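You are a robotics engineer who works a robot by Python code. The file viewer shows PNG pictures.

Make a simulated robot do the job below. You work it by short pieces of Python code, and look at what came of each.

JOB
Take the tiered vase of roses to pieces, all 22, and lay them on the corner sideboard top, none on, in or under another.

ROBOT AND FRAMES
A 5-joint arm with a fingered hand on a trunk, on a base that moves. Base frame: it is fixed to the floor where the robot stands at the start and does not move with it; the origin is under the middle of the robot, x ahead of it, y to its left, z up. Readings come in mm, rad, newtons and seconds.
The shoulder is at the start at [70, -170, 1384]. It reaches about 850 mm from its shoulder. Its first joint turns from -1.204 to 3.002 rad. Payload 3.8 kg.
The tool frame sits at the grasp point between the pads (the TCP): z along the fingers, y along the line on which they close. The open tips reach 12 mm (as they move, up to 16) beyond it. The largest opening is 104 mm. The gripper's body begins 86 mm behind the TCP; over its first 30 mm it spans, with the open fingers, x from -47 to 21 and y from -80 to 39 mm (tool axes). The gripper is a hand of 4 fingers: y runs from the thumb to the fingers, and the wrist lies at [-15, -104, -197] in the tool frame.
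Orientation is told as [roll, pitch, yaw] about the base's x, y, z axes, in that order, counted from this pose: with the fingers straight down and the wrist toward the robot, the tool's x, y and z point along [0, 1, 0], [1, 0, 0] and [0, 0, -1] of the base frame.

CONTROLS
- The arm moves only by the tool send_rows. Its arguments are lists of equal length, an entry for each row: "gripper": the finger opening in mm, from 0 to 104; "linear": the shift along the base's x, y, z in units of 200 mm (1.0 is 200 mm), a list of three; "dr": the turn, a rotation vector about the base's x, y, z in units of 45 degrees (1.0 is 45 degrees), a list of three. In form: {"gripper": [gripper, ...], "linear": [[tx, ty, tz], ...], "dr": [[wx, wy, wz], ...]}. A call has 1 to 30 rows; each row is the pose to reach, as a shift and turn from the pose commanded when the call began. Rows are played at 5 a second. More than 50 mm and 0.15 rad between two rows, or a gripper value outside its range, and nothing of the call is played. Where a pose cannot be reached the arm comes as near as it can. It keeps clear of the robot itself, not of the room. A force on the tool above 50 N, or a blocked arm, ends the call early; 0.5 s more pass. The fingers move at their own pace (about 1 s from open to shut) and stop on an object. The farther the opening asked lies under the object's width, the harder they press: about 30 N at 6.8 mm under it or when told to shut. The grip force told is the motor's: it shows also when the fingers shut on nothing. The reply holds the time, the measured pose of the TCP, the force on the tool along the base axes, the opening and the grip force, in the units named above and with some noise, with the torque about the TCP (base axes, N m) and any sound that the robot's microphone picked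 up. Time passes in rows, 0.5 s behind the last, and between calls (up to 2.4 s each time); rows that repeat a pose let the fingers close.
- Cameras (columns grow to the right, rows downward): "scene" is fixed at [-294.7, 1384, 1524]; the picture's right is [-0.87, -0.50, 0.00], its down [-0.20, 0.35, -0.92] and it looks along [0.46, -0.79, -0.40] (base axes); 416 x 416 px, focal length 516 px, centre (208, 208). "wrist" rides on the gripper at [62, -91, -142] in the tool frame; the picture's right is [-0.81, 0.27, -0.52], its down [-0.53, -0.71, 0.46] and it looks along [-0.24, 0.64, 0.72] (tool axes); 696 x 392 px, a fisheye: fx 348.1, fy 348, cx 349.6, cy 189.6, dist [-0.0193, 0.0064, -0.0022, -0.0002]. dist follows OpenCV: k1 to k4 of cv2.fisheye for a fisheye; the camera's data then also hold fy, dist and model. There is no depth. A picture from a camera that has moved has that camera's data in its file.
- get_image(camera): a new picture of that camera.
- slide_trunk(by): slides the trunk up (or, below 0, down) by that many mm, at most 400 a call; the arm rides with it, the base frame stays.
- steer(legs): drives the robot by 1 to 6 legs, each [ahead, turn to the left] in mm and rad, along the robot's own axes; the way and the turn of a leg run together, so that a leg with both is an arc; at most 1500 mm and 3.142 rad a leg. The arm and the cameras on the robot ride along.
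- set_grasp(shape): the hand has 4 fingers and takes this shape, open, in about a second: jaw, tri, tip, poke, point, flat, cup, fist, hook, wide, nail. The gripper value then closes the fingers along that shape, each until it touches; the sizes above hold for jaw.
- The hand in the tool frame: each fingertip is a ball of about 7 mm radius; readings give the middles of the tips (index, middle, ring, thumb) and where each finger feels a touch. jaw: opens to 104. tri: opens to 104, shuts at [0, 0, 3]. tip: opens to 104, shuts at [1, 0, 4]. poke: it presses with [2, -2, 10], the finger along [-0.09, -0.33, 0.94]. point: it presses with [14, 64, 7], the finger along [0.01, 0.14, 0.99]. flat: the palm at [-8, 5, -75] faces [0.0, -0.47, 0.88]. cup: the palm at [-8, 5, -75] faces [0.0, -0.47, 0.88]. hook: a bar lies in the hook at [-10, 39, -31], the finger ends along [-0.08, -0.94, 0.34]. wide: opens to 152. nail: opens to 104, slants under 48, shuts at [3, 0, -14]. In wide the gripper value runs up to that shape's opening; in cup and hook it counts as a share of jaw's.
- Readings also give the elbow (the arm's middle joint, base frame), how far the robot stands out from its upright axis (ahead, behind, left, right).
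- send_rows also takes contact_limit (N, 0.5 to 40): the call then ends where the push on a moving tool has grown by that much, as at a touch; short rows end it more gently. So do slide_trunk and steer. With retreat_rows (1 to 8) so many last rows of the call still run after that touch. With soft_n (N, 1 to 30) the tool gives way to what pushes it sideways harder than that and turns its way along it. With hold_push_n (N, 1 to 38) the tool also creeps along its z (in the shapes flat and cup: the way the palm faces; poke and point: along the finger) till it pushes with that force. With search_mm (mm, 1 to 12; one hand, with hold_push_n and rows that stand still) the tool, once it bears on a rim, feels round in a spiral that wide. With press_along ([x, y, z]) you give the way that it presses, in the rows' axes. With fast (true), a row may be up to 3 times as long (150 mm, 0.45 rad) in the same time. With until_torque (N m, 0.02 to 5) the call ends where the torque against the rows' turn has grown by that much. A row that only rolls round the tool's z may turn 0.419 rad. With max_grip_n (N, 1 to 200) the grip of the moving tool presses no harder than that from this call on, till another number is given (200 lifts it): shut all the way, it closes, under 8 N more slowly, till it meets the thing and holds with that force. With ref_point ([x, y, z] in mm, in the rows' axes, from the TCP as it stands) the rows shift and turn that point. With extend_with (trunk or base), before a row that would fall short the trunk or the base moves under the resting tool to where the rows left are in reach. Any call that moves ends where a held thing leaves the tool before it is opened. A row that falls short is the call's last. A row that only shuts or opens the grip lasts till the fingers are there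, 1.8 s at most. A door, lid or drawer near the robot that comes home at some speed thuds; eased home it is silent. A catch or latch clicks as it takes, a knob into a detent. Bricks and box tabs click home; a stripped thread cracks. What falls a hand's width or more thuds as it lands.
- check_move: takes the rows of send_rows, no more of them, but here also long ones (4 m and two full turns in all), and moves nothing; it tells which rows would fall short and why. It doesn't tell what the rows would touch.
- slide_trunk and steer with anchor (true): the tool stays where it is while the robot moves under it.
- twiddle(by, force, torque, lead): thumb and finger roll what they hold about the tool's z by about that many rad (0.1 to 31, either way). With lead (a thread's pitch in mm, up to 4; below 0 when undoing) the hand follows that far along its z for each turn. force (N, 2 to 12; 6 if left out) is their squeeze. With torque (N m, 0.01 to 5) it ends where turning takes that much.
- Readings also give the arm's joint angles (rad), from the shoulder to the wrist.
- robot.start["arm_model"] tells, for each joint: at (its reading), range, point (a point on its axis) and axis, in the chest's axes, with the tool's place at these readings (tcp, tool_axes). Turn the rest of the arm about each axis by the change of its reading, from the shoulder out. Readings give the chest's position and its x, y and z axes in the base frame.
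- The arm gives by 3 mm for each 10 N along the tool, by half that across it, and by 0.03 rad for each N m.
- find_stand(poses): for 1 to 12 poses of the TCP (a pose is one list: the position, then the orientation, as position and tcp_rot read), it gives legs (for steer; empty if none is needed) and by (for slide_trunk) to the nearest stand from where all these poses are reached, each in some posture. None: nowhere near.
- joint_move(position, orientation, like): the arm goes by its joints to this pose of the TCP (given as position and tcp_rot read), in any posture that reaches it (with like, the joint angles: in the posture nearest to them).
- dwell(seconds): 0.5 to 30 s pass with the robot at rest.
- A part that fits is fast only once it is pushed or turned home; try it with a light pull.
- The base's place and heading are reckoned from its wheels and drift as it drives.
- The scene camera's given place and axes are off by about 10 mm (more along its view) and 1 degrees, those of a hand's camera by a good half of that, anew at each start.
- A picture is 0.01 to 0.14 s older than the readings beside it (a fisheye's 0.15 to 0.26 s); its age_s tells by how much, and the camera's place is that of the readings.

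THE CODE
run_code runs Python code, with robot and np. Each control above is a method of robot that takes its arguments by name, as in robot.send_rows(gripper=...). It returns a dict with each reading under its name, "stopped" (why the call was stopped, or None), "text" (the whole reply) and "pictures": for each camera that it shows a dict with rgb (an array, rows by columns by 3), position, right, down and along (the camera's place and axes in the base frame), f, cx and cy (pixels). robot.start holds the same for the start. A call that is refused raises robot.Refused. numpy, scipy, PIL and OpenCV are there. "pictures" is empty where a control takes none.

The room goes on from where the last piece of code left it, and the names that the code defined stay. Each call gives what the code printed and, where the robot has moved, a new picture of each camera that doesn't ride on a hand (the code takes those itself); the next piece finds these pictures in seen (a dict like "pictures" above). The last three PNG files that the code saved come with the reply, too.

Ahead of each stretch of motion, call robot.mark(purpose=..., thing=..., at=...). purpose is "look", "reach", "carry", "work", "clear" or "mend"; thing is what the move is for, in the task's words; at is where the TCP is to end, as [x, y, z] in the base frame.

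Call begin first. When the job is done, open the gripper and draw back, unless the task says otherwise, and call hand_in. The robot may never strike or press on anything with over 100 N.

Request:
begin()

```text
The code runs in /workdir/runs/start0.
time: 0.0
position: [332.5, -152.2, 981.1]
tcp_rot: [0.004, -0.001, 0.002]
force: [-0.3, 0.0, -0.8]
torque: [0.0, -0.01, -0.01]
gripper_width: 103.8
gripper_force: 0.0
shape: jaw
fingertips: [[6.0, 57.7, 3.2], [-10.9, 59.4, 3.9], [-28.5, 58.5, -0.1], [-0.3, -58.9, 2.1]]
joint angles: [-0.384, -0.01, 0.0, 2.496, 0.0, -1.464, -0.009]
elbow: [-31.0, -163.7, 1056.7]
trunk travel left (down, up): [-836.0, 104.0]
robot x, y, heading: [-1.2, -0.8, 0.002]
stands out: [409.0, 272.0, 309.0, 309.0]
chest position: [-0.6, -0.1, 1383.8]
chest axes: [[1.0, 0.0, 0.0], [0.0, 1.0, 0.0001], [0.0, -0.0001, 1.0]]
at 0 s; pictures: scene
```

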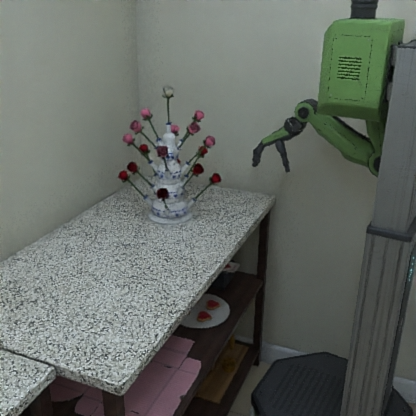

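```python
import numpy as np, cv2, json
from PIL import Image
s=robot.start
for k,v in s.items():
    if k not in('pictures',): print(k, v)
print(s['pictures'].keys())
w=robot.get_image(camera='wrist')
print(w['text'])
p=w['pictures']['wrist']
print({k:v for k,v in p.items() if k!='rgb'})
Image.fromarray(p['rgb']).resize((1392,784),Image.LANCZOS).save('w0.png')
sc=robot.get_image(camera='scene')['pictures']['scene']
print({k:v for k,v in sc.items() if k!='rgb'})
Image.fromarray(sc['rgb'][70:240,90:260]).resize((1020,1020),Image.LANCZOS).save('s0.png')
```

```text
stopped None
text time: 0.0
position: [332.5, -152.2, 981.1]
tcp_rot: [0.004, -0.001, 0.002]
force: [-0.3, 0.0, -0.8]
torque: [0.0, -0.01, -0.01]
gripper_width: 103.8
gripper_force: 0.0
shape: jaw
fingertips: [[6.0, 57.7, 3.2], [-10.9, 59.4, 3.9], [-28.5, 58.5, -0.1], [-0.3, -58.9, 2.1]]
joint angles: [-0.384, -0.01, 0.0, 2.496, 0.0, -1.464, -0.009]
elbow: [-31.0, -163.7, 1056.7]
trunk travel left (down, up): [-836.0, 104.0]
robot x, y, heading: [-1.2, -0.8, 0.002]
stands out: [409.0, 272.0, 309.0, 309.0]
chest position: [-0.6, -0.1, 1383.8]
chest axes: [[1.0, 0.0, 0.0], [0.0, 1.0, 0.0001], [0.0, -0.0001, 1.0]]
time 0.0
position [332.5, -152.2, 981.1]
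tcp_rot [0.004, -0.001, 0.002]
force [-0.3, 0.0, -0.8]
torque [0.0, -0.01, -0.01]
gripper_width 103.8
gripper_force 0.0
shape jaw
fingertips [[6.0, 57.7, 3.2], [-10.9, 59.4, 3.9], [-28.5, 58.5, -0.1], [-0.3, -58.9, 2.1]]
joint angles [-0.384, -0.01, 0.0, 2.496, 0.0, -1.464, -0.009]
elbow [-31.0, -163.7, 1056.7]
trunk travel left (down, up) [-836.0, 104.0]
robot x, y, heading [-1.2, -0.8, 0.002]
stands out [409.0, 272.0, 309.0, 309.0]
chest position [-0.6, -0.1, 1383.8]
chest axes [[1.0, 0.0, 0.0], [0.0, 1.0, 0.0001], [0.0, -0.0001, 1.0]]
arm_model {'at': [-0.38432, -0.01117, 0.0, 2.49512, 0.0, -1.46503, -0.00942], 'range': [[-1.15192, 2.96706], [-0.40143, 2.56563], [0.0, 0.0], [0.03491, 2.51327], [0.0, 0.0], [-2.00713, 2.00713], [-3.00197, 3.00197]], 'point': [[70.0, -100.2, 0.1], [70.0, -169.4, 0.1], [31.8, -168.3, -94.3], [-29.8, -165.7, -325.8], [63.2, -166.3, -304.6], [228.6, -168.0, -205.4], [261.7, -167.7, -249.4]], 'axis': [[0.0, -1.0, 0.0001], [-0.9271, 0.0, 0.3749], [0.0, 0.0, 0.0], [-0.0042, -0.9999, -0.0102], [0.0, 0.0, 0.0], [-0.0042, -0.9999, -0.0102], [0.6019, 0.0056, -0.7986]], 'slides': [False, False, False, False, False, False, False], 'tcp': [333.0, -151.7, -402.6], 'tool_axes': [[-0.0033, 1.0, 0.0046], [1.0, 0.0033, 0.0001], [0.0001, 0.0046, -1.0]]}
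dict_keys(['scene', 'wrist'])
taken
{'position': array([ 242.7,  -91.3, 1123.3]), 'right': array([ 0.2787, -0.8114,  0.5137]), 'down': array([-0.7111, -0.5339, -0.4575]), 'along': array([ 0.6455, -0.2378, -0.7258]), 'f': 348.1, 'cx': 349.6, 'cy': 189.6, 'fy': 348.0, 'dist': array([-0.0193,  0.0064, -0.0022, -0.0002]), 'model': 'fisheye', 'age_s': 0.205}
{'position': array([-294.7, 1384. , 1524. ]), 'right': array([-0.8662, -0.4996,  0.    ]), 'down': array([-0.2006,  0.3478, -0.9159]), 'along': array([ 0.4576, -0.7933, -0.4015]), 'f': 515.7, 'cx': 208.0, 'cy': 208.0, 'age_s': 0.03}
at 0 s; pictures: w0.png, s0.png
```

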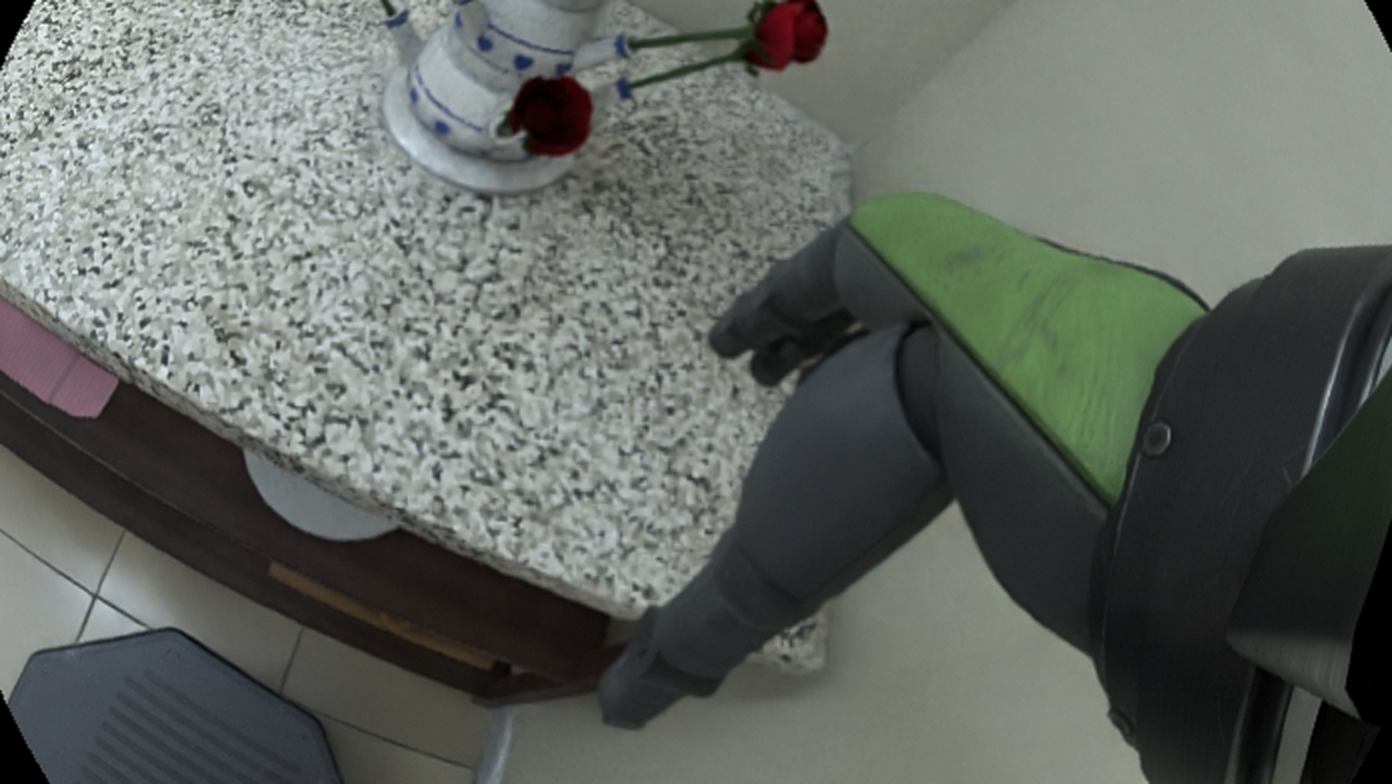

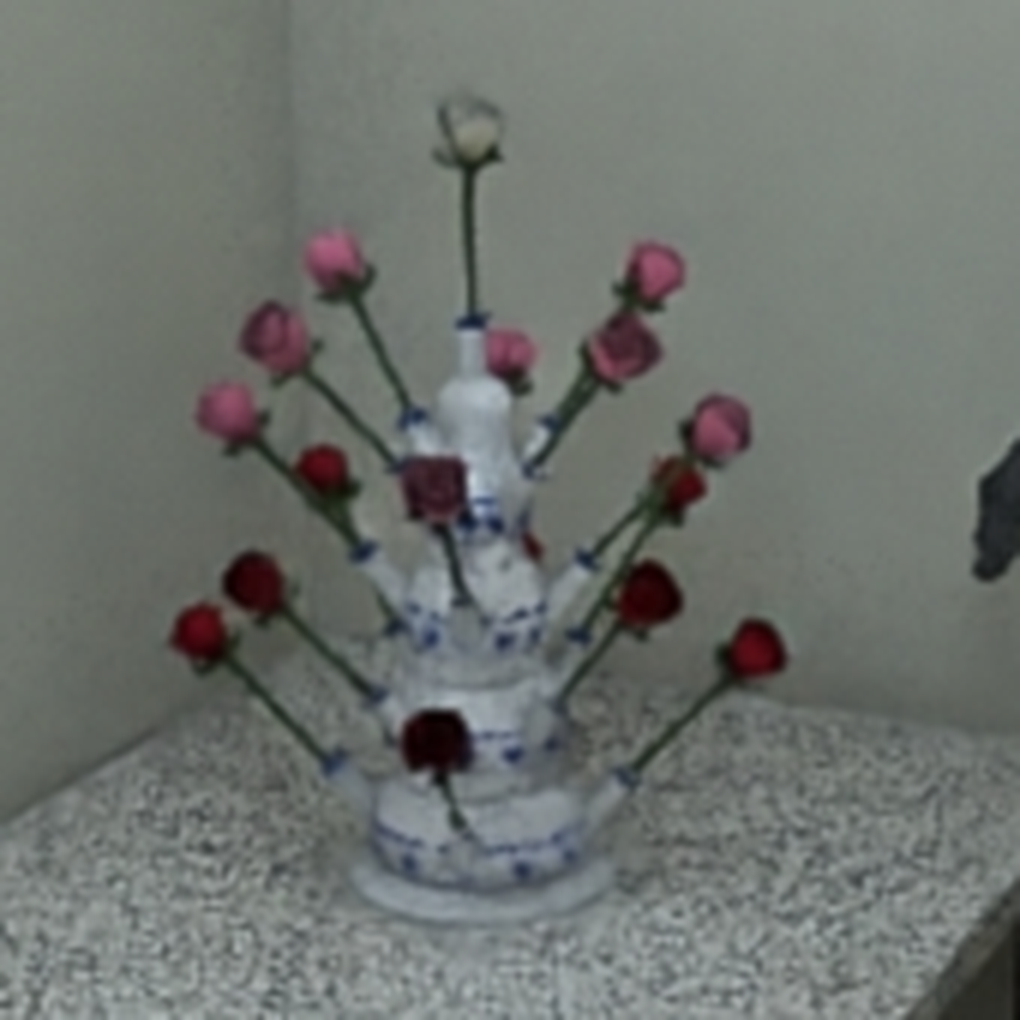

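```python
from scipy.spatial.transform import Rotation as Rot
from scipy.optimize import least_squares
from PIL import ImageDraw
np.set_printoptions(precision=3,suppress=True,linewidth=160)
def grab(cam,n=6):
    ps=[robot.get_image(camera=cam)['pictures'][cam] for i in range(n)]
    p=dict(ps[-1]); p['rgb']=np.mean([q['rgb'].astype(float) for q in ps],0).round().astype(np.uint8)
    for k in('position','right','down','along'): p[k]=np.mean([q[k] for q in ps],0)
    return p
def camR(p): return np.array([p['right'],p['down'],p['along']])
def proj(p,X):
    X=np.atleast_2d(np.array(X,float)); c=(X-p['position'])@camR(p).T
    if p.get('model')=='fisheye':
        r=np.hypot(c[:,0],c[:,1]); th=np.arctan2(r,c[:,2]); k=p['dist']
        td=th*(1+k[0]*th**2+k[1]*th**4+k[2]*th**6+k[3]*th**8)
        s=td/np.maximum(r,1e-9)
        return np.c_[p['cx']+p['f']*c[:,0]*s,p['cy']+p['fy']*c[:,1]*s]
    return np.c_[p['cx']+p['f']*c[:,0]/c[:,2],p['cy']+p['f']*c[:,1]/c[:,2]]
def ray(p,uv):
    u,v=uv
    if p.get('model')=='fisheye':
        a=(u-p['cx'])/p['f'];b=(v-p['cy'])/p['fy'];td=np.hypot(a,b);th=td;k=p['dist']
        for i in range(20): th=td/(1+k[0]*th**2+k[1]*th**4+k[2]*th**6+k[3]*th**8)
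        d=np.array([a/td*np.sin(th),b/td*np.sin(th),np.cos(th)])
    else: d=np.array([(u-p['cx'])/p['f'],(v-p['cy'])/p['f'],1])
    d=d@camR(p); return d/np.linalg.norm(d)
def tri(obs):
    A=np.zeros((3,3));b=np.zeros(3)
    for p,uv in obs:
        d=ray(p,uv);M=np.eye(3)-np.outer(d,d);A+=M;b+=M@p['position']
    X=np.linalg.solve(A,b)
    return X,[ (proj(p,X)[0]-uv).round(1) for p,uv in obs]
def onz(p,uv,z):
    d=ray(p,uv);return p['position']+d*(z-p['position'][2])/d[2]
def crop(p,x0,y0,x1,y1,s,name,pts=None,gamma=0.8,grid=10,lines=None):
    im=(255*(p['rgb'][y0:y1,x0:x1]/255.)**gamma).astype(np.uint8)
    im=Image.fromarray(im).resize(((x1-x0)*s,(y1-y0)*s),Image.BICUBIC);d=ImageDraw.Draw(im)
    f=lambda u,v:((u-x0+.5)*s,(v-y0+.5)*s)
    if grid:
        for x in range((x0//grid+1)*grid,x1,grid):
            a=f(x,0)[0];d.line([a,0,a,8],fill=(255,255,0));d.text((a-8,9),str(x),fill=(255,255,0))
        for y in range((y0//grid+1)*grid,y1,grid):
            a=f(0,y)[1];d.line([0,a,8,a],fill=(255,255,0));d.text((10,a-5),str(y),fill=(255,255,0))
    if lines is not None:
        for L in lines:
            d.line([f(*q) for q in proj(p,L)],fill=(0,255,255),width=1)
    if pts is not None:
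        for k,X in pts.items():
            a,b=f(*proj(p,X)[0]);d.ellipse([a-3,b-3,a+3,b+3],outline=(0,255,0));d.text((a+4,b-4),str(k),fill=(0,255,0))
    im.save(name)
S0=grab('scene',16);W0=grab('wrist',8)
crop(S0,105,75,235,235,8,'s0.png')
crop(S0,0,0,416,416,3,'s1.png',grid=20)
crop(W0,150,0,450,130,5,'w0.png')
```

```text
at 0 s; pictures: s0.png, s1.png, w0.png
```

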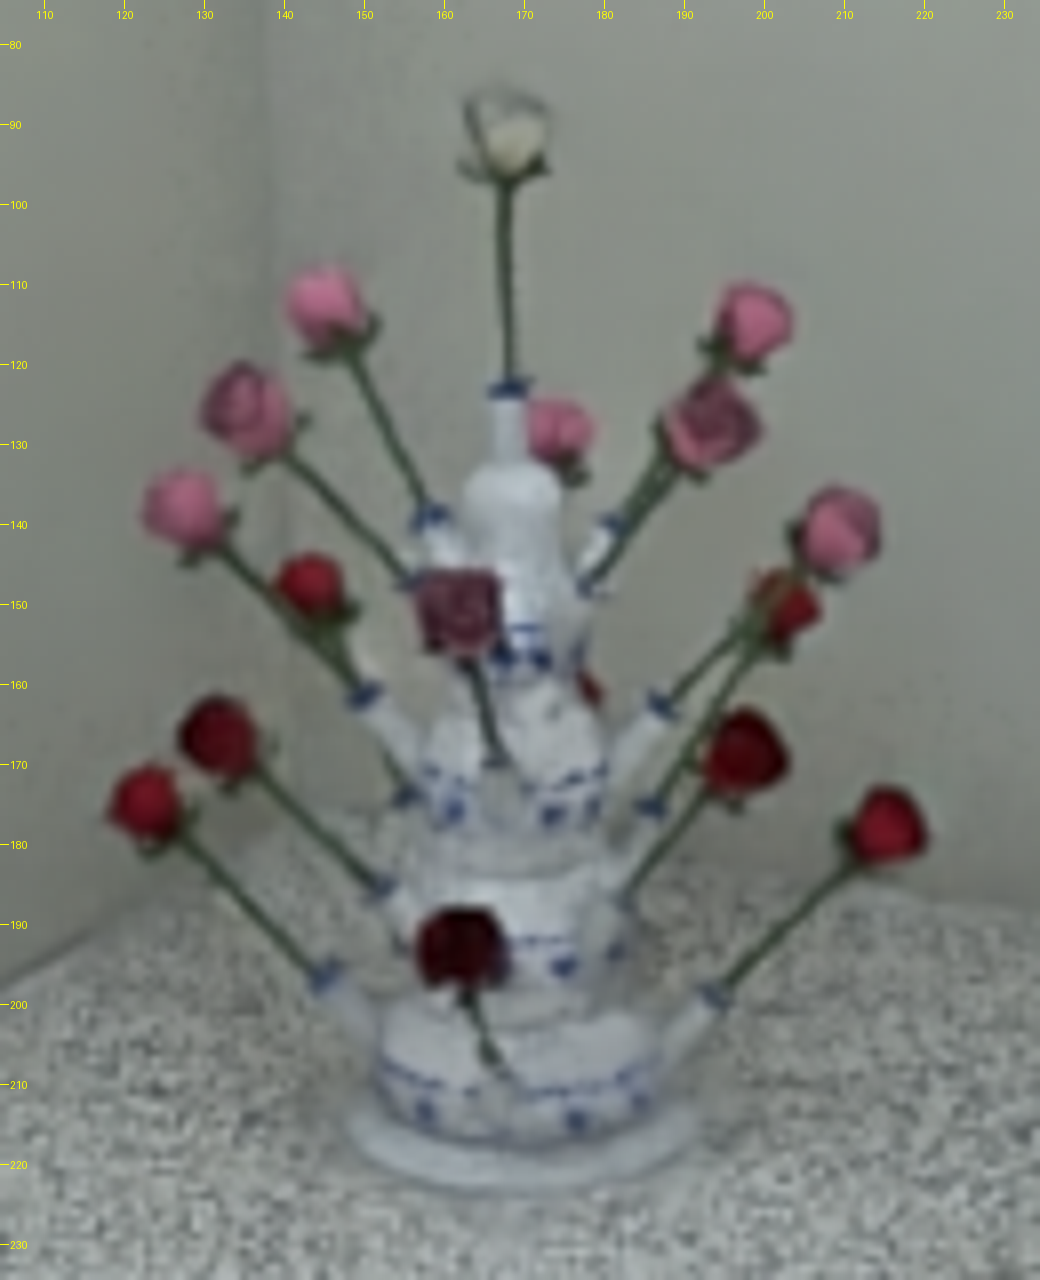

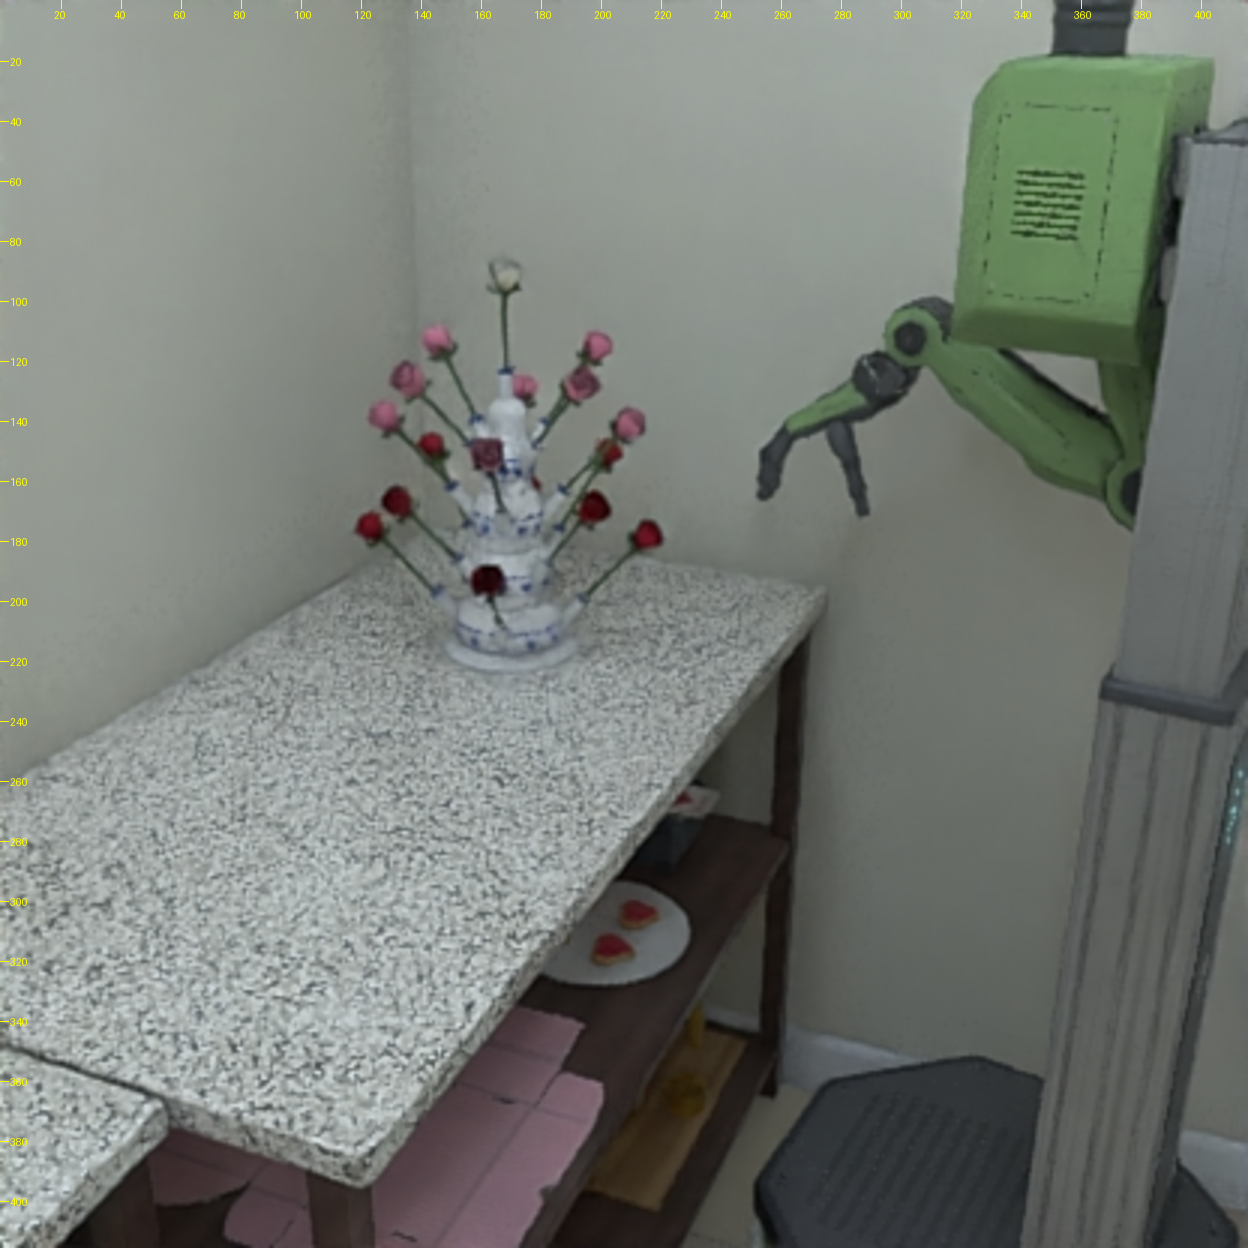

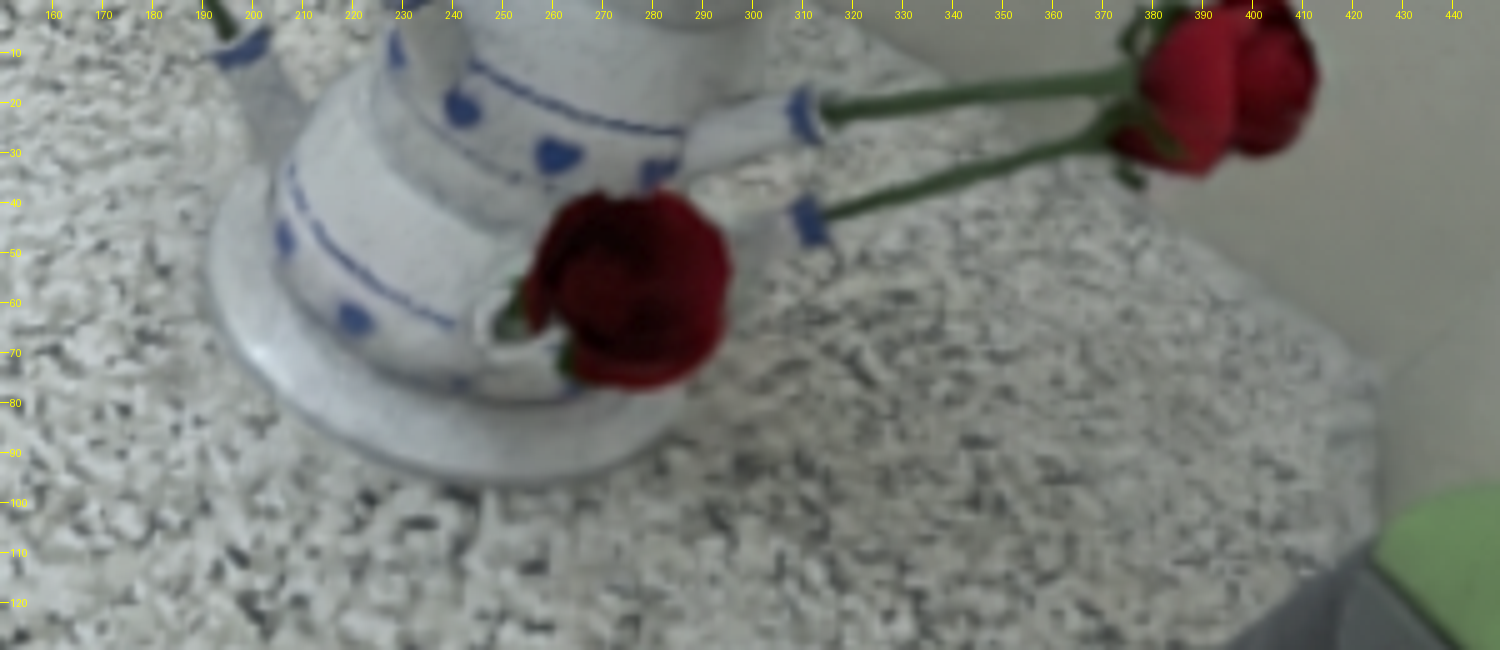

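```python
for n,a,b in [('corner',(275,196),(413,322)),('rose1',(215.5,178),(276,57)),('sp+y',(166,207),(197,7)),('sp2',(186,175.5),(312,22)),('rose2',(202.5,150),(387,17)),('sp-x',(194,199),(251,63))]:
    print(n,tri([(S0,a),(W0,b)]))
crop(W0,0,0,696,392,2,'w0.png',grid=20)
for z in (760,780,800,820):
    print(z,[onz(S0,uv,z).round() for uv in [(275,196),(122,383),(0,346),(0,261),(120,191),(169.5,214)]], onz(W0,(425,75),z).round(),onz(W0,(413,320),z).round())
```

```text
corner (array([ 420.563, -368.695,  756.069]), [array([-1.8, -0.7]), array([-1. ,  5.2])])
rose1 (array([501.563, -41.957, 922.924]), [array([-0.8, -1.2]), array([-3. ,  4.3])])
sp+y (array([601.414, 109.937, 850.863]), [array([-0.6, -0.9]), array([-1.5,  2.3])])
sp2 (array([615.674, -37.853, 912.331]), [array([-0.5, -1.2]), array([-2.3,  2.8])])
rose2 (array([ 586.583, -104.711,  988.086]), [array([-0.1, -0.4]), array([-0.9,  0.9])])
sp-x (array([565.596,  -5.507, 846.257]), [array([-0.9, -1.2]), array([-2.3,  3.6])])
760 [array([ 408., -357.,  760.]), array([278., 749., 760.]), array([595., 795., 760.]), array([917., 527., 760.]), array([965., -96., 760.]), array([669., -10., 760.])] [1018. -284.  760.] [ 429. -365.  760.]
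780 [array([ 390., -311.,  780.]), array([263., 766., 780.]), array([572., 810., 780.]), array([886., 549., 780.]), array([932., -58., 780.]), array([644.,  27., 780.])] [ 975. -273.  780.] [ 419. -350.  780.]
800 [array([ 371., -266.,  800.]), array([248., 782., 800.]), array([549., 826., 800.]), array([854., 572., 800.]), array([899., -19., 800.]), array([619.,  63., 800.])] [ 933. -263.  800.] [ 409. -335.  800.]
820 [array([ 353., -220.,  820.]), array([233., 799., 820.]), array([525., 841., 820.]), array([822., 594., 820.]), array([866.,  20., 820.]), array([593., 100., 820.])] [ 890. -252.  820.] [ 399. -320.  820.]
at 0 s; pictures: w0.png
```

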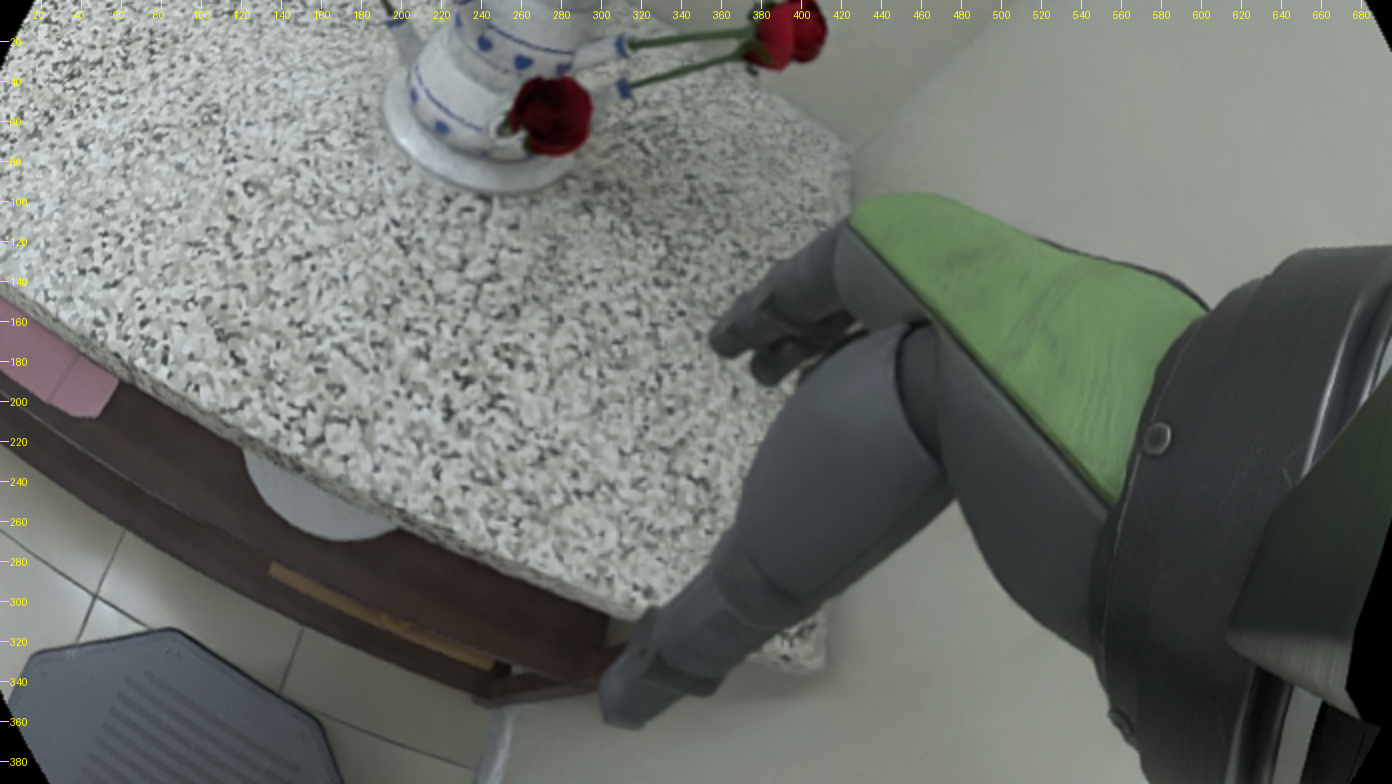

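```python
# scene observations: tier, k (azimuth index), mouth, head
so={(4,0):((155.5,147),(135,126)),(4,1):((178,148),(193.5,127.5)),(4,2):((181,140),(198.7,115)),(4,3):((158.3,139),(145,112)),
(3,0):((150,161),(127,138)),(3,1):((166,170),(162,151)),(3,2):((187,162.5),(209.5,141)),(3,3):(None,(174,128)),
(2,0):((152,185),(131.5,166.5)),(2,1):((182,187.5),(197.5,168.5)),(2,2):((186,175.5),(202.5,150)),(2,3):((155,173.5),(143,147.5)),
(1,0):((145,196.5),(122.5,175)),(1,1):((166,207),(162,193)),(1,2):((194,199),(215.5,178)),(1,3):(None,None)}
wo={(1,1):((197,7),None),(1,2):((251,63),(276,57)),(1,3):((312,43.5),(398,18)),(2,2):((312,22),(387,17))}
def vmodel(v):
    cx,cy=v[:2];M={};H={}
    for t in range(1,5):
        r,z,ph,R,Z=v[4+5*(t-1):9+5*(t-1)]
        for k in range(4):
            a=ph+k*np.pi/2;e=np.array([np.cos(a),np.sin(a),0])
            M[t,k]=np.array([cx,cy,z])+r*e;H[t,k]=np.array([cx,cy,Z])+R*e
    M[5,0]=np.array([cx,cy,v[2]]);H[5,0]=np.array([cx,cy,v[3]]);return M,H
so[5,0]=((168,123),(168,91))
def pert(p,d):
    q=dict(p);R=Rot.from_rotvec(d[3:]).as_matrix();q['position']=p['position']+d[:3]
    for k in('right','down','along'):q[k]=R@p[k]
    return q
def res(x):
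    M,H=vmodel(x[:24]);r=[]
    for p,o,d,sg in((S0,so,x[24:30],(8,.015)),(W0,wo,x[30:36],(4,.008))):
        q=pert(p,d)
        for key,(m,h) in o.items():
            if m: r+=list((proj(q,M[key])[0]-m)/0.7)
            if h: r+=list((proj(q,H[key])[0]-h)/(1.2 if p is S0 else 4))
        r+=list(d[:3]/sg[0])+list(d[3:]/sg[1])
    return np.array(r)
x0=np.r_[640,30,1110,1220,85,850,.5,150,925,70,912,1.3,140,990,60,980,.5,130,1060,45,1050,1.3,110,1130,np.zeros(12)]
f=least_squares(res,x0);print(f.cost,f.x[:4]);print(f.x[4:24].reshape(4,5));print(f.x[24:])
M,H=vmodel(f.x[:24])
for k in M:
    d=H[k]-M[k];print(k,M[k].round(),H[k].round(),round(np.linalg.norm(d)),np.degrees(np.arccos(d[2]/np.linalg.norm(d))).round(1),np.degrees(np.arctan2(d[1],d[0])).round())
S0c=pert(S0,f.x[24:30])
am=s['arm_model'];JI=[0,1,3,5,6]
q0=np.array(am['at'])[JI];AX=np.array(am['axis'])[JI];AX/=np.linalg.norm(AX,axis=1)[:,None];PT=np.array(am['point'])[JI];LIM=np.array(am['range'])[JI]
T0=np.eye(4);T0[:3,:3]=Rot.from_matrix(np.array(am['tool_axes']).T).as_matrix();T0[:3,3]=am['tcp']
print(T0)
RN=np.array([[0,1,0],[1,0,0],[0,0,-1.]]).T
def rpy2R(r): return Rot.from_euler('xyz',r).as_matrix()@RN
def R2rpy(R): return Rot.from_matrix(R@RN.T).as_euler('xyz')
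for n,uv in dict(wrist=(303,112),flange=(293,125),knuck=(262,144),pip=(256,153),tip=(254,164),thb=(278,140),thm=(283,155),tht=(287,170),dish=(148,215),dish2=(191,216)).items():
    d=ray(S0c,uv);X=S0c['position']+d*(-152-S0c['position'][1])/d[1];print(n,(X-s['position'])@RN)
print(robot.check_move(gripper=[100],linear=[[1,0,0]],dr=[[0,0,0]])['text'])
print(robot.check_move(gripper=[100],linear=[[1,.5,0]],dr=[[0,0,0]]))
```

```text
23.921960269851198 [ 634.885   30.436 1114.739 1217.218]
[[  85.122  855.157    0.462  160.646  934.964]
 [  73.057  917.745    1.242  145.903  996.151]
 [  62.824  981.009    0.454  135.805 1061.277]
 [  53.597 1046.497    1.247  127.953 1125.284]]
[ 2.832 -0.329  4.908 -0.01   0.012  0.002 -0.708  0.082 -1.227 -0.004  0.001  0.003]
(1, 0) [711.  68. 855.] [779. 102. 935.] 110 43.4 26.0
(1, 1) [597. 107. 855.] [563. 174. 935.] 110 43.4 116.0
(1, 2) [559.  -7. 855.] [491. -41. 935.] 110 43.4 -154.0
(1, 3) [673. -46. 855.] [ 706. -113.  935.] 110 43.4 -64.0
(2, 0) [658. 100. 918.] [682. 169. 996.] 107 42.9 71.0
(2, 1) [566.  54. 918.] [497.  78. 996.] 107 42.9 161.0
(2, 2) [611. -39. 918.] [ 588. -108.  996.] 107 42.9 -109.0
(2, 3) [704.   7. 918.] [773. -17. 996.] 107 42.9 -19.0
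(3, 0) [691.  58. 981.] [ 757.   90. 1061.] 108 42.3 26.0
(3, 1) [607.  87. 981.] [ 575.  152. 1061.] 108 42.3 116.0
(3, 2) [578.   3. 981.] [ 513.  -29. 1061.] 108 42.3 -154.0
(3, 3) [662. -26. 981.] [ 694.  -92. 1061.] 108 42.3 -64.0
(4, 0) [ 652.   81. 1046.] [ 676.  152. 1125.] 108 43.3 71.0
(4, 1) [ 584.   47. 1046.] [ 514.   71. 1125.] 108 43.3 161.0
(4, 2) [ 618.  -20. 1046.] [ 594.  -91. 1125.] 108 43.3 -109.0
(4, 3) [ 686.   13. 1046.] [ 756.  -10. 1125.] 108 43.3 -19.0
(5, 0) [ 635.   30. 1115.] [ 635.   30. 1217.] 102 0.0 0.0
[[  -0.003    1.       0.     333.   ]
 [   1.       0.003    0.005 -151.7  ]
 [   0.005    0.      -1.    -402.6  ]
 [   0.       0.       0.       1.   ]]
wrist [   0.2    -83.716 -184.229]
flange [   0.2    -54.355 -138.6  ]
knuck [  0.2    49.063 -59.194]
pip [  0.2    69.162 -24.402]
tip [ 0.2   74.39  15.742]
thb [  0.2    -6.967 -81.789]
thm [  0.2   -28.309 -34.171]
tht [  0.2   -46.396  14.634]
dish [  0.2   532.827 317.165]
dish2 [  0.2   327.496 272.176]
every row is in reach
fingertips at the last pose, as now bent (base frame): [[591.0, -146.0, 978.0], [592.0, -163.0, 977.0], [592.0, -180.0, 981.0], [474.0, -152.0, 979.0]]
{'stopped': None, 'text': "would fall short: row 1 (row 1: the arm would meet the robot's body; short by 224.0 mm and 0.0 rad; no clear posture reaches the last pose from here; with extend_with the robot looks for a place from which the rows are in reach)\nfingertips at the last pose, as now bent (base frame): [[591.0, -46.0, 978.0], [592.0, -63.0, 977.0], [592.0, -80.0, 981.0], [474.0, -52.0, 979.0]]", 'would fall short': "row 1 (row 1: the arm would meet the robot's body; short by 224.0 mm and 0.0 rad; no clear posture reaches the last pose from here; with extend_with the robot looks for a place from which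 the rows are in reach)", 'fingertips at the last pose, as now bent (base frame)': [[591.0, -46.0, 978.0], [592.0, -63.0, 977.0], [592.0, -80.0, 981.0], [474.0, -52.0, 979.0]], 'pictures': {}}
at 0 s; pictures: scene
```

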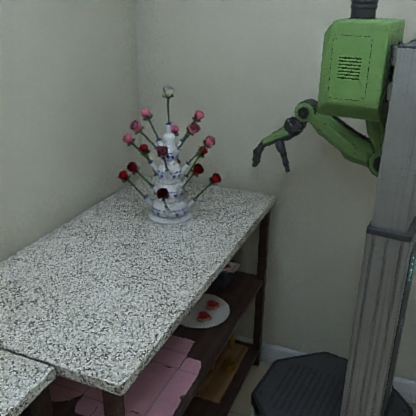

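```python
Tt=np.eye(4);Tt[:3,:3]=rpy2R(s['tcp_rot']);Tt[:3,3]=s['position']
tips=np.array(s['fingertips'])@Tt[:3,:3].T+Tt[:3,3]
print(proj(W0,tips),proj(S0,tips),proj(S0c,tips))
crop(W0,280,140,440,380,4,'w0.png',pts={i:t for i,t in enumerate(tips)},gamma=.6)
crop(S0,240,90,340,185,10,'s0.png',pts={i:t for i,t in enumerate(tips)},gamma=.6)
def rotm(a,t):
    K=np.array([[0,-a[2],a[1]],[a[2],0,-a[0]],[-a[1],a[0],0]]);return np.eye(3)+np.sin(t)*K+(1-np.cos(t))*K@K
def chestT(b):
    T=np.eye(4);T[:3,:3]=rotm([0,0,1],b[2]);T[:3,3]=[b[0],b[1],b[3]];return T
def fk(q,b,full=False):
    T=chestT(b);P=[];A=[]
    for i in range(5):
        P.append(T[:3,:3]@PT[i]+T[:3,3]);A.append(T[:3,:3]@AX[i])
        E=np.eye(4);E[:3,:3]=rotm(AX[i],q[i]-q0[i]);E[:3,3]=PT[i]-E[:3,:3]@PT[i];T=T@E
    T=T@T0
    return (T,np.array(P),np.array(A)) if full else T
b0=np.array([0,0,0,1383.8])
print(fk(q0,b0,True))
print((PT[3]-T0[:3,3])@T0[:3,:3],(PT[4]-T0[:3,3])@T0[:3,:3],AX[4]@T0[:3,:3])
print(fk(np.zeros(5),b0,True))
import os;print(os.cpu_count())
try:
    import numba;print('numba')
except Exception as e:print(e)
```

```text
[[367.323 174.715]
 [388.608 187.992]
 [413.267 200.854]
 [313.81  363.536]] [[258.545 157.964]
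 [260.16  156.759]
 [262.586 154.327]
 [291.655 162.679]] [[257.875 161.793]
 [259.501 160.602]
 [261.955 158.2  ]
 [290.882 167.054]]
(array([[  -0.003,    1.   ,    0.   ,  333.   ],
       [   1.   ,    0.003,    0.005, -151.7  ],
       [   0.005,    0.   ,   -1.   ,  981.2  ],
       [   0.   ,    0.   ,    0.   ,    1.   ]]), array([[  70. , -100.2, 1383.9],
       [  70. , -169.4, 1383.9],
       [ -29.8, -165.7, 1058. ],
       [ 228.6, -168. , 1178.4],
       [ 261.7, -167.7, 1134.4]]), array([[ 0.   , -1.   ,  0.   ],
       [-0.927,  0.   ,  0.375],
       [-0.004, -1.   , -0.01 ],
       [-0.004, -1.   , -0.01 ],
       [ 0.602,  0.006, -0.799]]))
[ -15.048 -104.432 -197.283] [ -15.06   -71.336 -153.279] [-0.     0.602  0.799]
(array([[   0.   ,    0.799,   -0.602,   34.788],
       [   1.   ,   -0.   ,   -0.   , -154.493],
       [  -0.   ,   -0.602,   -0.799,  540.382],
       [   0.   ,    0.   ,    0.   ,    1.   ]]), array([[  70.   , -100.2  , 1383.9  ],
       [  70.003, -169.4  , 1383.901],
       [  99.672, -169.494, 1044.336],
       [  70.094, -169.521,  760.792],
       [  70.048, -169.539,  705.731]]), array([[ 0., -1.,  0.],
       [-1., -0., -0.],
       [-0., -1.,  0.],
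       [-0., -1.,  0.],
       [ 0., -0., -1.]]))
2
No module named 'numba'
at 0 s; pictures: w0.png, s0.png
```

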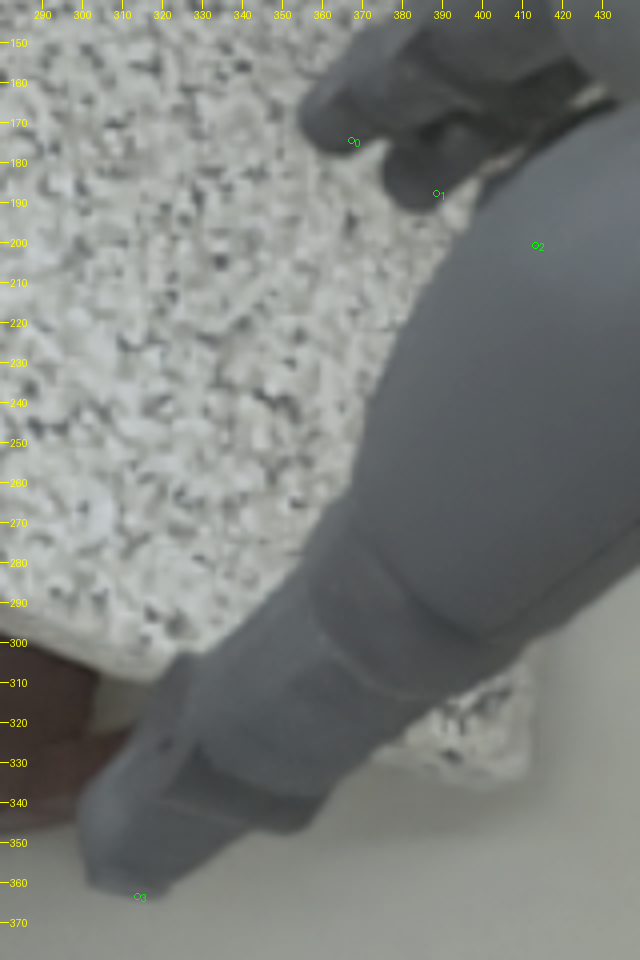

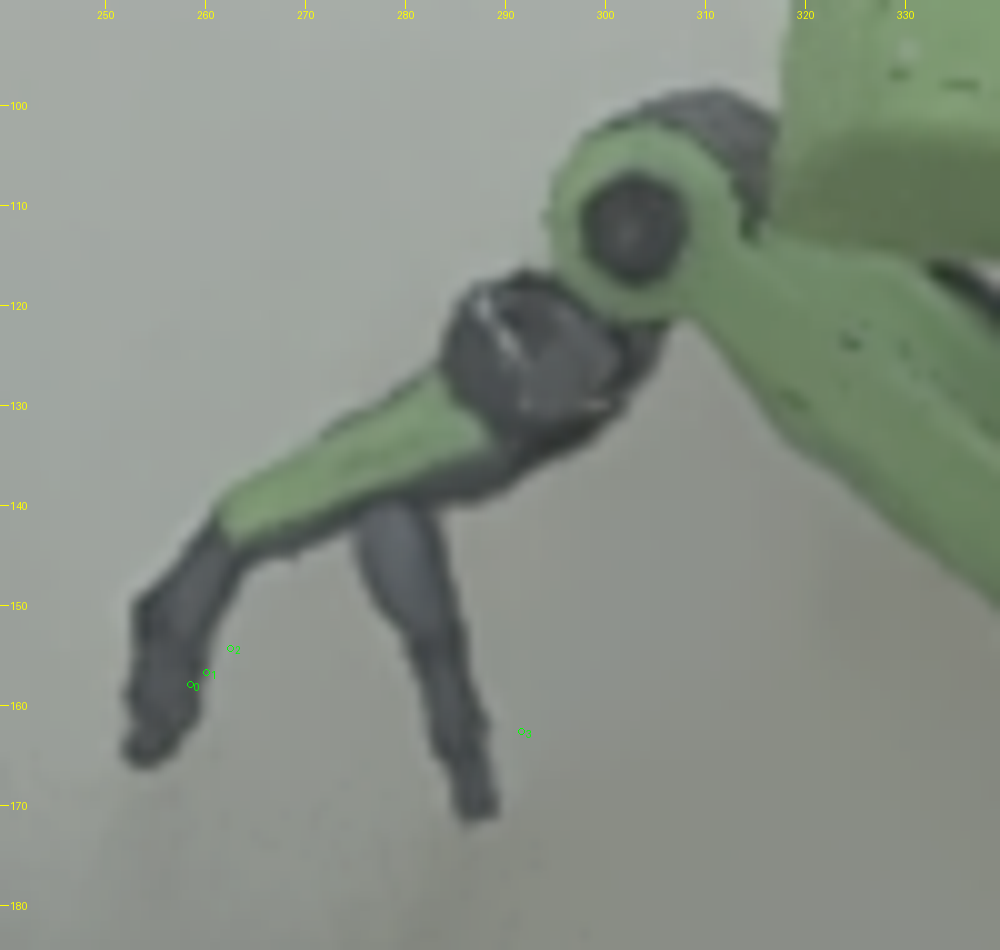

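```python
def res2(x):
    r=list(res(x))
    a=pert(S0,x[24:30]);b=pert(W0,x[30:36])
    r+=list((proj(a,tips[[0,3]])-[(253.7,164),(287,169.3)]).ravel()/0.7)
    r+=list((proj(b,tips[[0,1,3]])-[(362.5,170),(383.5,185),(313,354)]).ravel()/2)
    return np.array(r)
f=least_squares(res2,f.x);print(f.cost,f.x[:4]);print(f.x[4:24].reshape(4,5));print(f.x[24:])
M,H=vmodel(f.x[:24]);S0c=pert(S0,f.x[24:30]);W0c=pert(W0,f.x[30:36]);VC=f.x[:2].copy()
print(tri([(S0c,(275,196)),(W0c,(413,322))]))
for z in (760,770,780):
    print(z,[onz(S0c,uv,z).round() for uv in [(275,196),(122,383),(0,346),(0,261),(120,191),(169.5,214)]], onz(W0c,(425,75),z).round(),onz(W0c,(413,320),z).round(),onz(W0c,(0,132),z).round(),onz(W0c,(320,303),z).round())
def seg(a,b,r0,r1=None,step=9):
    a=np.array(a,float);b=np.array(b,float);r1=r0 if r1 is None else r1
    n=max(2,int(np.linalg.norm(b-a)/max(step,min(r0,r1)*.9))+1);t=np.linspace(0,1,n)[:,None]
    return np.c_[a+(b-a)*t,r0+(r1-r0)*t]
def hand(w):
    # sphere model in tool frame; w opening
    g=w/2+7;S=[]
    for x,xk,dz in((6,13,3),(-11,-11,4),(-28,-35,0)):
        pip=(xk,36+0.5*(g-7),-32-0.12*(g-7))
        S+=[seg((x,g,dz),pip,7.5,10),seg(pip,(xk,36,-74),10,12)]
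    S+=[seg((0,-g,2),(0,-24-.42*(g-7),-42),7.5,11),seg((0,-24-.42*(g-7),-42),(0,-22,-95),11,17)]
    nf=sum(len(a) for a in S)
    for x in(10,-11,-33):S.append(seg((x,34,-80),(x*.8-3,-40,-126),15,20))
    S+=[seg((-15,-55,-135),(-15,-104,-197),38,42),seg((62,-91,-142),(62,-100,-160),24),seg((55,-91,-145),(10,-75,-150),20)]
    return np.vstack(S),nf
HC={w:hand(w) for w in (5,24,30,40,60,80,104)}
def body(q,b,w=30):
    T,P,A=fk(q,b,True)
    if w not in HC:HC[w]=hand(w)
    Hs,nf=HC[w]
    t=np.linspace(0,1,7)[:,None]
    return T,np.vstack([np.c_[Hs[:,:3]@T[:3,:3].T+T[:3,3],Hs[:,3]],np.c_[P[3]+(P[2]-P[3])*t,np.full(7,48)],np.c_[P[2]+(P[1]-P[2])*t,np.full(7,58)]]),nf
def capd(S,C):
    a=C[:,:3];d=C[:,3:6]-a;L=np.maximum((d*d).sum(1),1e-9)
    v=S[:,None,:3]-a;t=np.clip((v*d).sum(2)/L,0,1)
    return np.linalg.norm(v-t[...,None]*d,axis=2)-S[:,3:4]-C[:,6]
unit=lambda v:np.array(v,float)/np.linalg.norm(v)
ZT=768.
BR={1:64,2:53,3:44,4:35}
def vase_caps(tiers,roses):
    C=[]
    for t in tiers:
        if t==0:
            for a in np.arange(0,6.28,.4):C.append([*VC,ZT+8,VC[0]+72*np.cos(a),VC[1]+72*np.sin(a),ZT+8,9])
        elif t==5:C+=[[*VC,M[5,0][2]-7,*VC,M[5,0][2]-40,9],[*VC,M[5,0][2]-52,*VC,M[5,0][2]-80,24]]
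        else:
            z=M[t,0][2]
            for a in np.arange(0,6.28,.6):C.append([*VC,z-35,VC[0]+(BR[t]-30)*np.cos(a),VC[1]+(BR[t]-30)*np.sin(a),z-35,30])
            C.append([*VC,z-35,*VC,z-25,BR[t]*.7])
            for k in range(4):
                u=unit(H[t,k]-M[t,k]);C.append([*(M[t,k]-4*u),*(M[t,k]-45*u),8])
    for k in roses:
        C+=[[*M[k],*H[k],3],[*H[k],*(H[k]-5*unit(H[k]-M[k])),21]]
    return np.array(C,float)
```

```text
27.899852350038884 [ 623.503   24.896 1123.368 1225.477]
[[  83.484  865.17     0.458  159.46   944.123]
 [  72.148  926.982    1.229  144.85  1004.896]
 [  62.624  990.115    0.447  135.494 1070.09 ]
 [  53.461 1055.393    1.24   127.663 1133.848]]
[ 3.848 -1.749  6.852 -0.013  0.01  -0.005 -4.329 -0.843  2.672 -0.005 -0.    -0.002]
(array([ 394.42 , -343.649,  796.629]), [array([-2.5, -1. ]), array([-1.6,  7.9])])
760 [array([ 416., -425.,  760.]), array([278., 726., 760.]), array([595., 774., 760.]), array([918., 502., 760.]), array([ 975., -141.,  760.]), array([677., -55., 760.])] [1022. -290.  760.] [ 427. -371.  760.] [334. 221. 760.] [ 388. -232.  760.]
770 [array([ 407., -402.,  770.]), array([270., 735., 770.]), array([583., 782., 770.]), array([902., 514., 770.]), array([ 959., -121.,  770.]), array([665., -37., 770.])] [1001. -285.  770.] [ 422. -363.  770.] [331. 212. 770.] [ 384. -228.  770.]
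780 [array([ 397., -378.,  780.]), array([263., 743., 780.]), array([572., 790., 780.]), array([887., 525., 780.]), array([ 942., -102.,  780.]), array([652., -18., 780.])] [ 979. -279.  780.] [ 417. -355.  780.] [328. 204. 780.] [ 380. -224.  780.]
at 0 s; pictures: none, as the robot has not moved
```

```python
ZT=792.
TA=np.radians(7.1);TO=np.array([390,-348.]);TE1=np.array([np.cos(TA),np.sin(TA)]);TE2=np.array([-np.sin(TA),np.cos(TA)])
def tuv(X): X=np.atleast_2d(X)[:,:2]-TO;return np.c_[X@TE1,X@TE2]
def txy(u,v): return TO+u*TE1+v*TE2
def envd(S):
    uv=tuv(S);r=S[:,3]
    dt=np.hypot(np.maximum(-uv[:,0],0),np.maximum(S[:,2]-ZT,0))-r+np.minimum(S[:,2]-ZT,0)*(uv[:,0]>0)
    return dt,np.minimum(uv[:,1]-r,570-uv[:,0]-r)
def selfd(S,b):
    L=(S[:,:3]-[b[0],b[1],b[3]])@rotm([0,0,1],b[2])
    L=L[:-4];r=S[:-4,3]
    def box(lo,hi):
        return np.linalg.norm(np.maximum(np.maximum(np.array(lo)-L,L-np.array(hi)),0),axis=1)-r
    return min(box([-80,-105,-200],[150,105,70]).min(),box([-200,-80,-1500],[-20,80,0]).min())
QL=LIM.copy();QL[:,0]+=.04;QL[:,1]-=.04;QL[2,0]=.25
def jac(q,b,pt=(0,0,0)):
    T,P,A=fk(q,b,True);X=T[:3,:3]@np.array(pt,float)+T[:3,3]
    return T,X,np.cross(A,X-P).T,A.T
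def ik5(q,b,X,u,ut,pt=(0,0,0),it=30):
    # tool point pt at X, tool direction ut along u
    q=np.array(q,float)
    for i in range(it):
        T,Y,Jp,Jr=jac(q,b,pt);v=T[:3,:3]@ut
        e=np.r_[X-Y,200*(u-v)];J=np.vstack([Jp,200*np.cross(Jr.T,v).T])
        if np.linalg.norm(e)<.02:break
        dq=np.linalg.solve(J.T@J+(4+.5*np.linalg.norm(e))*np.eye(5),J.T@e);m=np.abs(dq).max()
        if m>.5:dq*=.5/m
        q=np.clip(q+dq,QL[:,0],QL[:,1])
    return q,np.linalg.norm(e)
rng=np.random.default_rng(0)
SEEDS=[np.array([a,c,e,w,r]) for a,c,e,w in((.3,.2,1.5,-.5),(.5,1.,1.3,0),(1.2,.3,.7,-1.),(0,.3,1.5,1.0)) for r in(-1.6,0,1.6)]
def utool(a,sg): return np.array([sg*np.cos(a),0,-np.sin(a)])
def obst(key):
    t,k=key
    tiers=list(range(0,6 if t>=4 else t+1));roses=[r for r in M if r[0]<t]
    return vase_caps(tiers,roses)
import time
t0=time.time()
def search(key,b,As=(0,20,40),dist=62,C=None):
    u=unit(H[key]-M[key]);X=M[key]+dist*u;C=obst(key) if C is None else C;out=[]
    for sg in(1,-1):
      for a in As:
        got=[]
        for sd in SEEDS:
            if sd[4]*sg*SGN<0:continue
            q,e=ik5(sd,b,X,u,utool(np.radians(a),sg),(0,0,2),20)
            if e<.1 and not any(np.abs(q-g).max()<.05 for g in got):
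                got.append(q);T,S,nf=body(q,b);d=capd(S,C).min();dt,dw=envd(S)
                out.append((round(min(d,dt.min(),dw.min(),selfd(S,b))),sg,a,q))
    return out
print(fk([.3,.2,1.5,-.5,1.6],b0)[:3,0])
SGN=0
for key in [(5,0),(4,0),(4,1),(4,2),(4,3),(3,0),(3,1),(3,2),(3,3)]:
    b=np.array([0,0,np.radians(30),1383.8])
    print(key,np.degrees(np.arctan2(*(H[key]-M[key])[[1,0]])).round())
    for o in search(key,b):
        if o[0]>0:print('   ',o)
print(time.time()-t0)
```

```text
[0.27  0.139 0.953]
(5, 0) 0.0
    (21, 1, 20, array([-0.015,  0.674,  2.269, -1.036,  2.061]))
    (41, 1, 40, array([ 0.265,  0.467,  2.291, -1.622,  1.635]))
    (41, 1, 40, array([-0.749,  2.417,  2.257, -0.951, -2.639]))
    (18, -1, 0, array([-0.072,  0.517,  2.232, -0.577, -1.055]))
    (46, -1, 20, array([ 0.166,  0.337,  2.308, -1.206, -1.009]))
    (51, -1, 40, array([ 0.406,  0.272,  2.238, -1.645, -0.811]))
(4, 0) 71.0
    (3, 1, 0, array([ 0.273,  0.228,  1.943, -1.193,  1.252]))
    (32, 1, 20, array([ 0.493,  0.187,  1.827, -1.594,  0.96 ]))
    (38, 1, 40, array([ 0.73 ,  0.155,  1.54 , -1.846,  0.598]))
    (8, -1, 20, array([ 0.529,  0.035,  1.795, -1.665, -1.828]))
    (24, -1, 40, array([ 0.744,  0.034,  1.514, -1.901, -1.648]))
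(4, 1) 161.0
    (16, 1, 40, array([-0.3  ,  0.569,  2.281, -0.545,  0.946]))
    (22, -1, 20, array([-0.338,  0.069,  2.017,  0.1  , -1.878]))
    (25, -1, 40, array([-0.311,  0.071,  2.264, -0.481, -1.693]))
(4, 2) -109.0
    (3, 1, 20, array([-0.061,  0.672,  1.146,  1.102,  2.31 ]))
    (44, -1, 40, array([-1.077,  2.485,  2.326, -1.515,  2.557]))
(4, 3) -19.0
    (7, 1, 0, array([ 0.32 ,  0.445,  1.851, -1.459,  2.351]))
    (12, 1, 20, array([ 0.57 ,  0.392,  1.664, -1.838,  2.055]))
    (29, -1, 0, array([ 0.487,  0.33 ,  1.746, -1.432, -0.889]))
    (23, -1, 20, array([ 0.729,  0.303,  1.461, -1.707, -0.725]))
    (23, -1, 40, array([ 0.967,  0.302,  1.042, -1.814, -0.471]))
(3, 0) 26.0
    (26, 1, 0, array([ 0.353,  0.299,  1.628, -1.18 ,  1.757]))
    (29, 1, 20, array([ 0.553,  0.271,  1.482, -1.503,  1.484]))
    (29, 1, 40, array([ 0.778,  0.251,  1.176, -1.675,  1.177]))
    (17, -1, 0, array([ 0.452,  0.163,  1.572, -1.204, -1.459]))
    (22, -1, 20, array([ 0.659,  0.153,  1.357, -1.47 , -1.275]))
    (29, -1, 40, array([ 0.894,  0.153,  0.979, -1.586, -1.055]))
(3, 1) 116.0
    (24, 1, 0, array([-0.13 ,  0.198,  1.868, -0.245,  1.032]))
    (32, 1, 20, array([-0.019,  0.155,  2.032, -0.839,  0.748]))
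    (29, 1, 40, array([ 0.224,  0.095,  2.002, -1.401,  0.327]))
(3, 2) -154.0
    (25, -1, 20, array([-0.378,  0.415,  1.593,  0.83 , -1.22 ]))
(3, 3) -64.0
    (48, -1, 20, array([ 0.314,  0.463,  1.797, -1.492, -0.074]))
    (30, -1, 40, array([ 0.768,  0.409,  1.146, -1.914,  0.272]))
1.3971421718597412
at 0 s; pictures: none, as the robot has not moved
```

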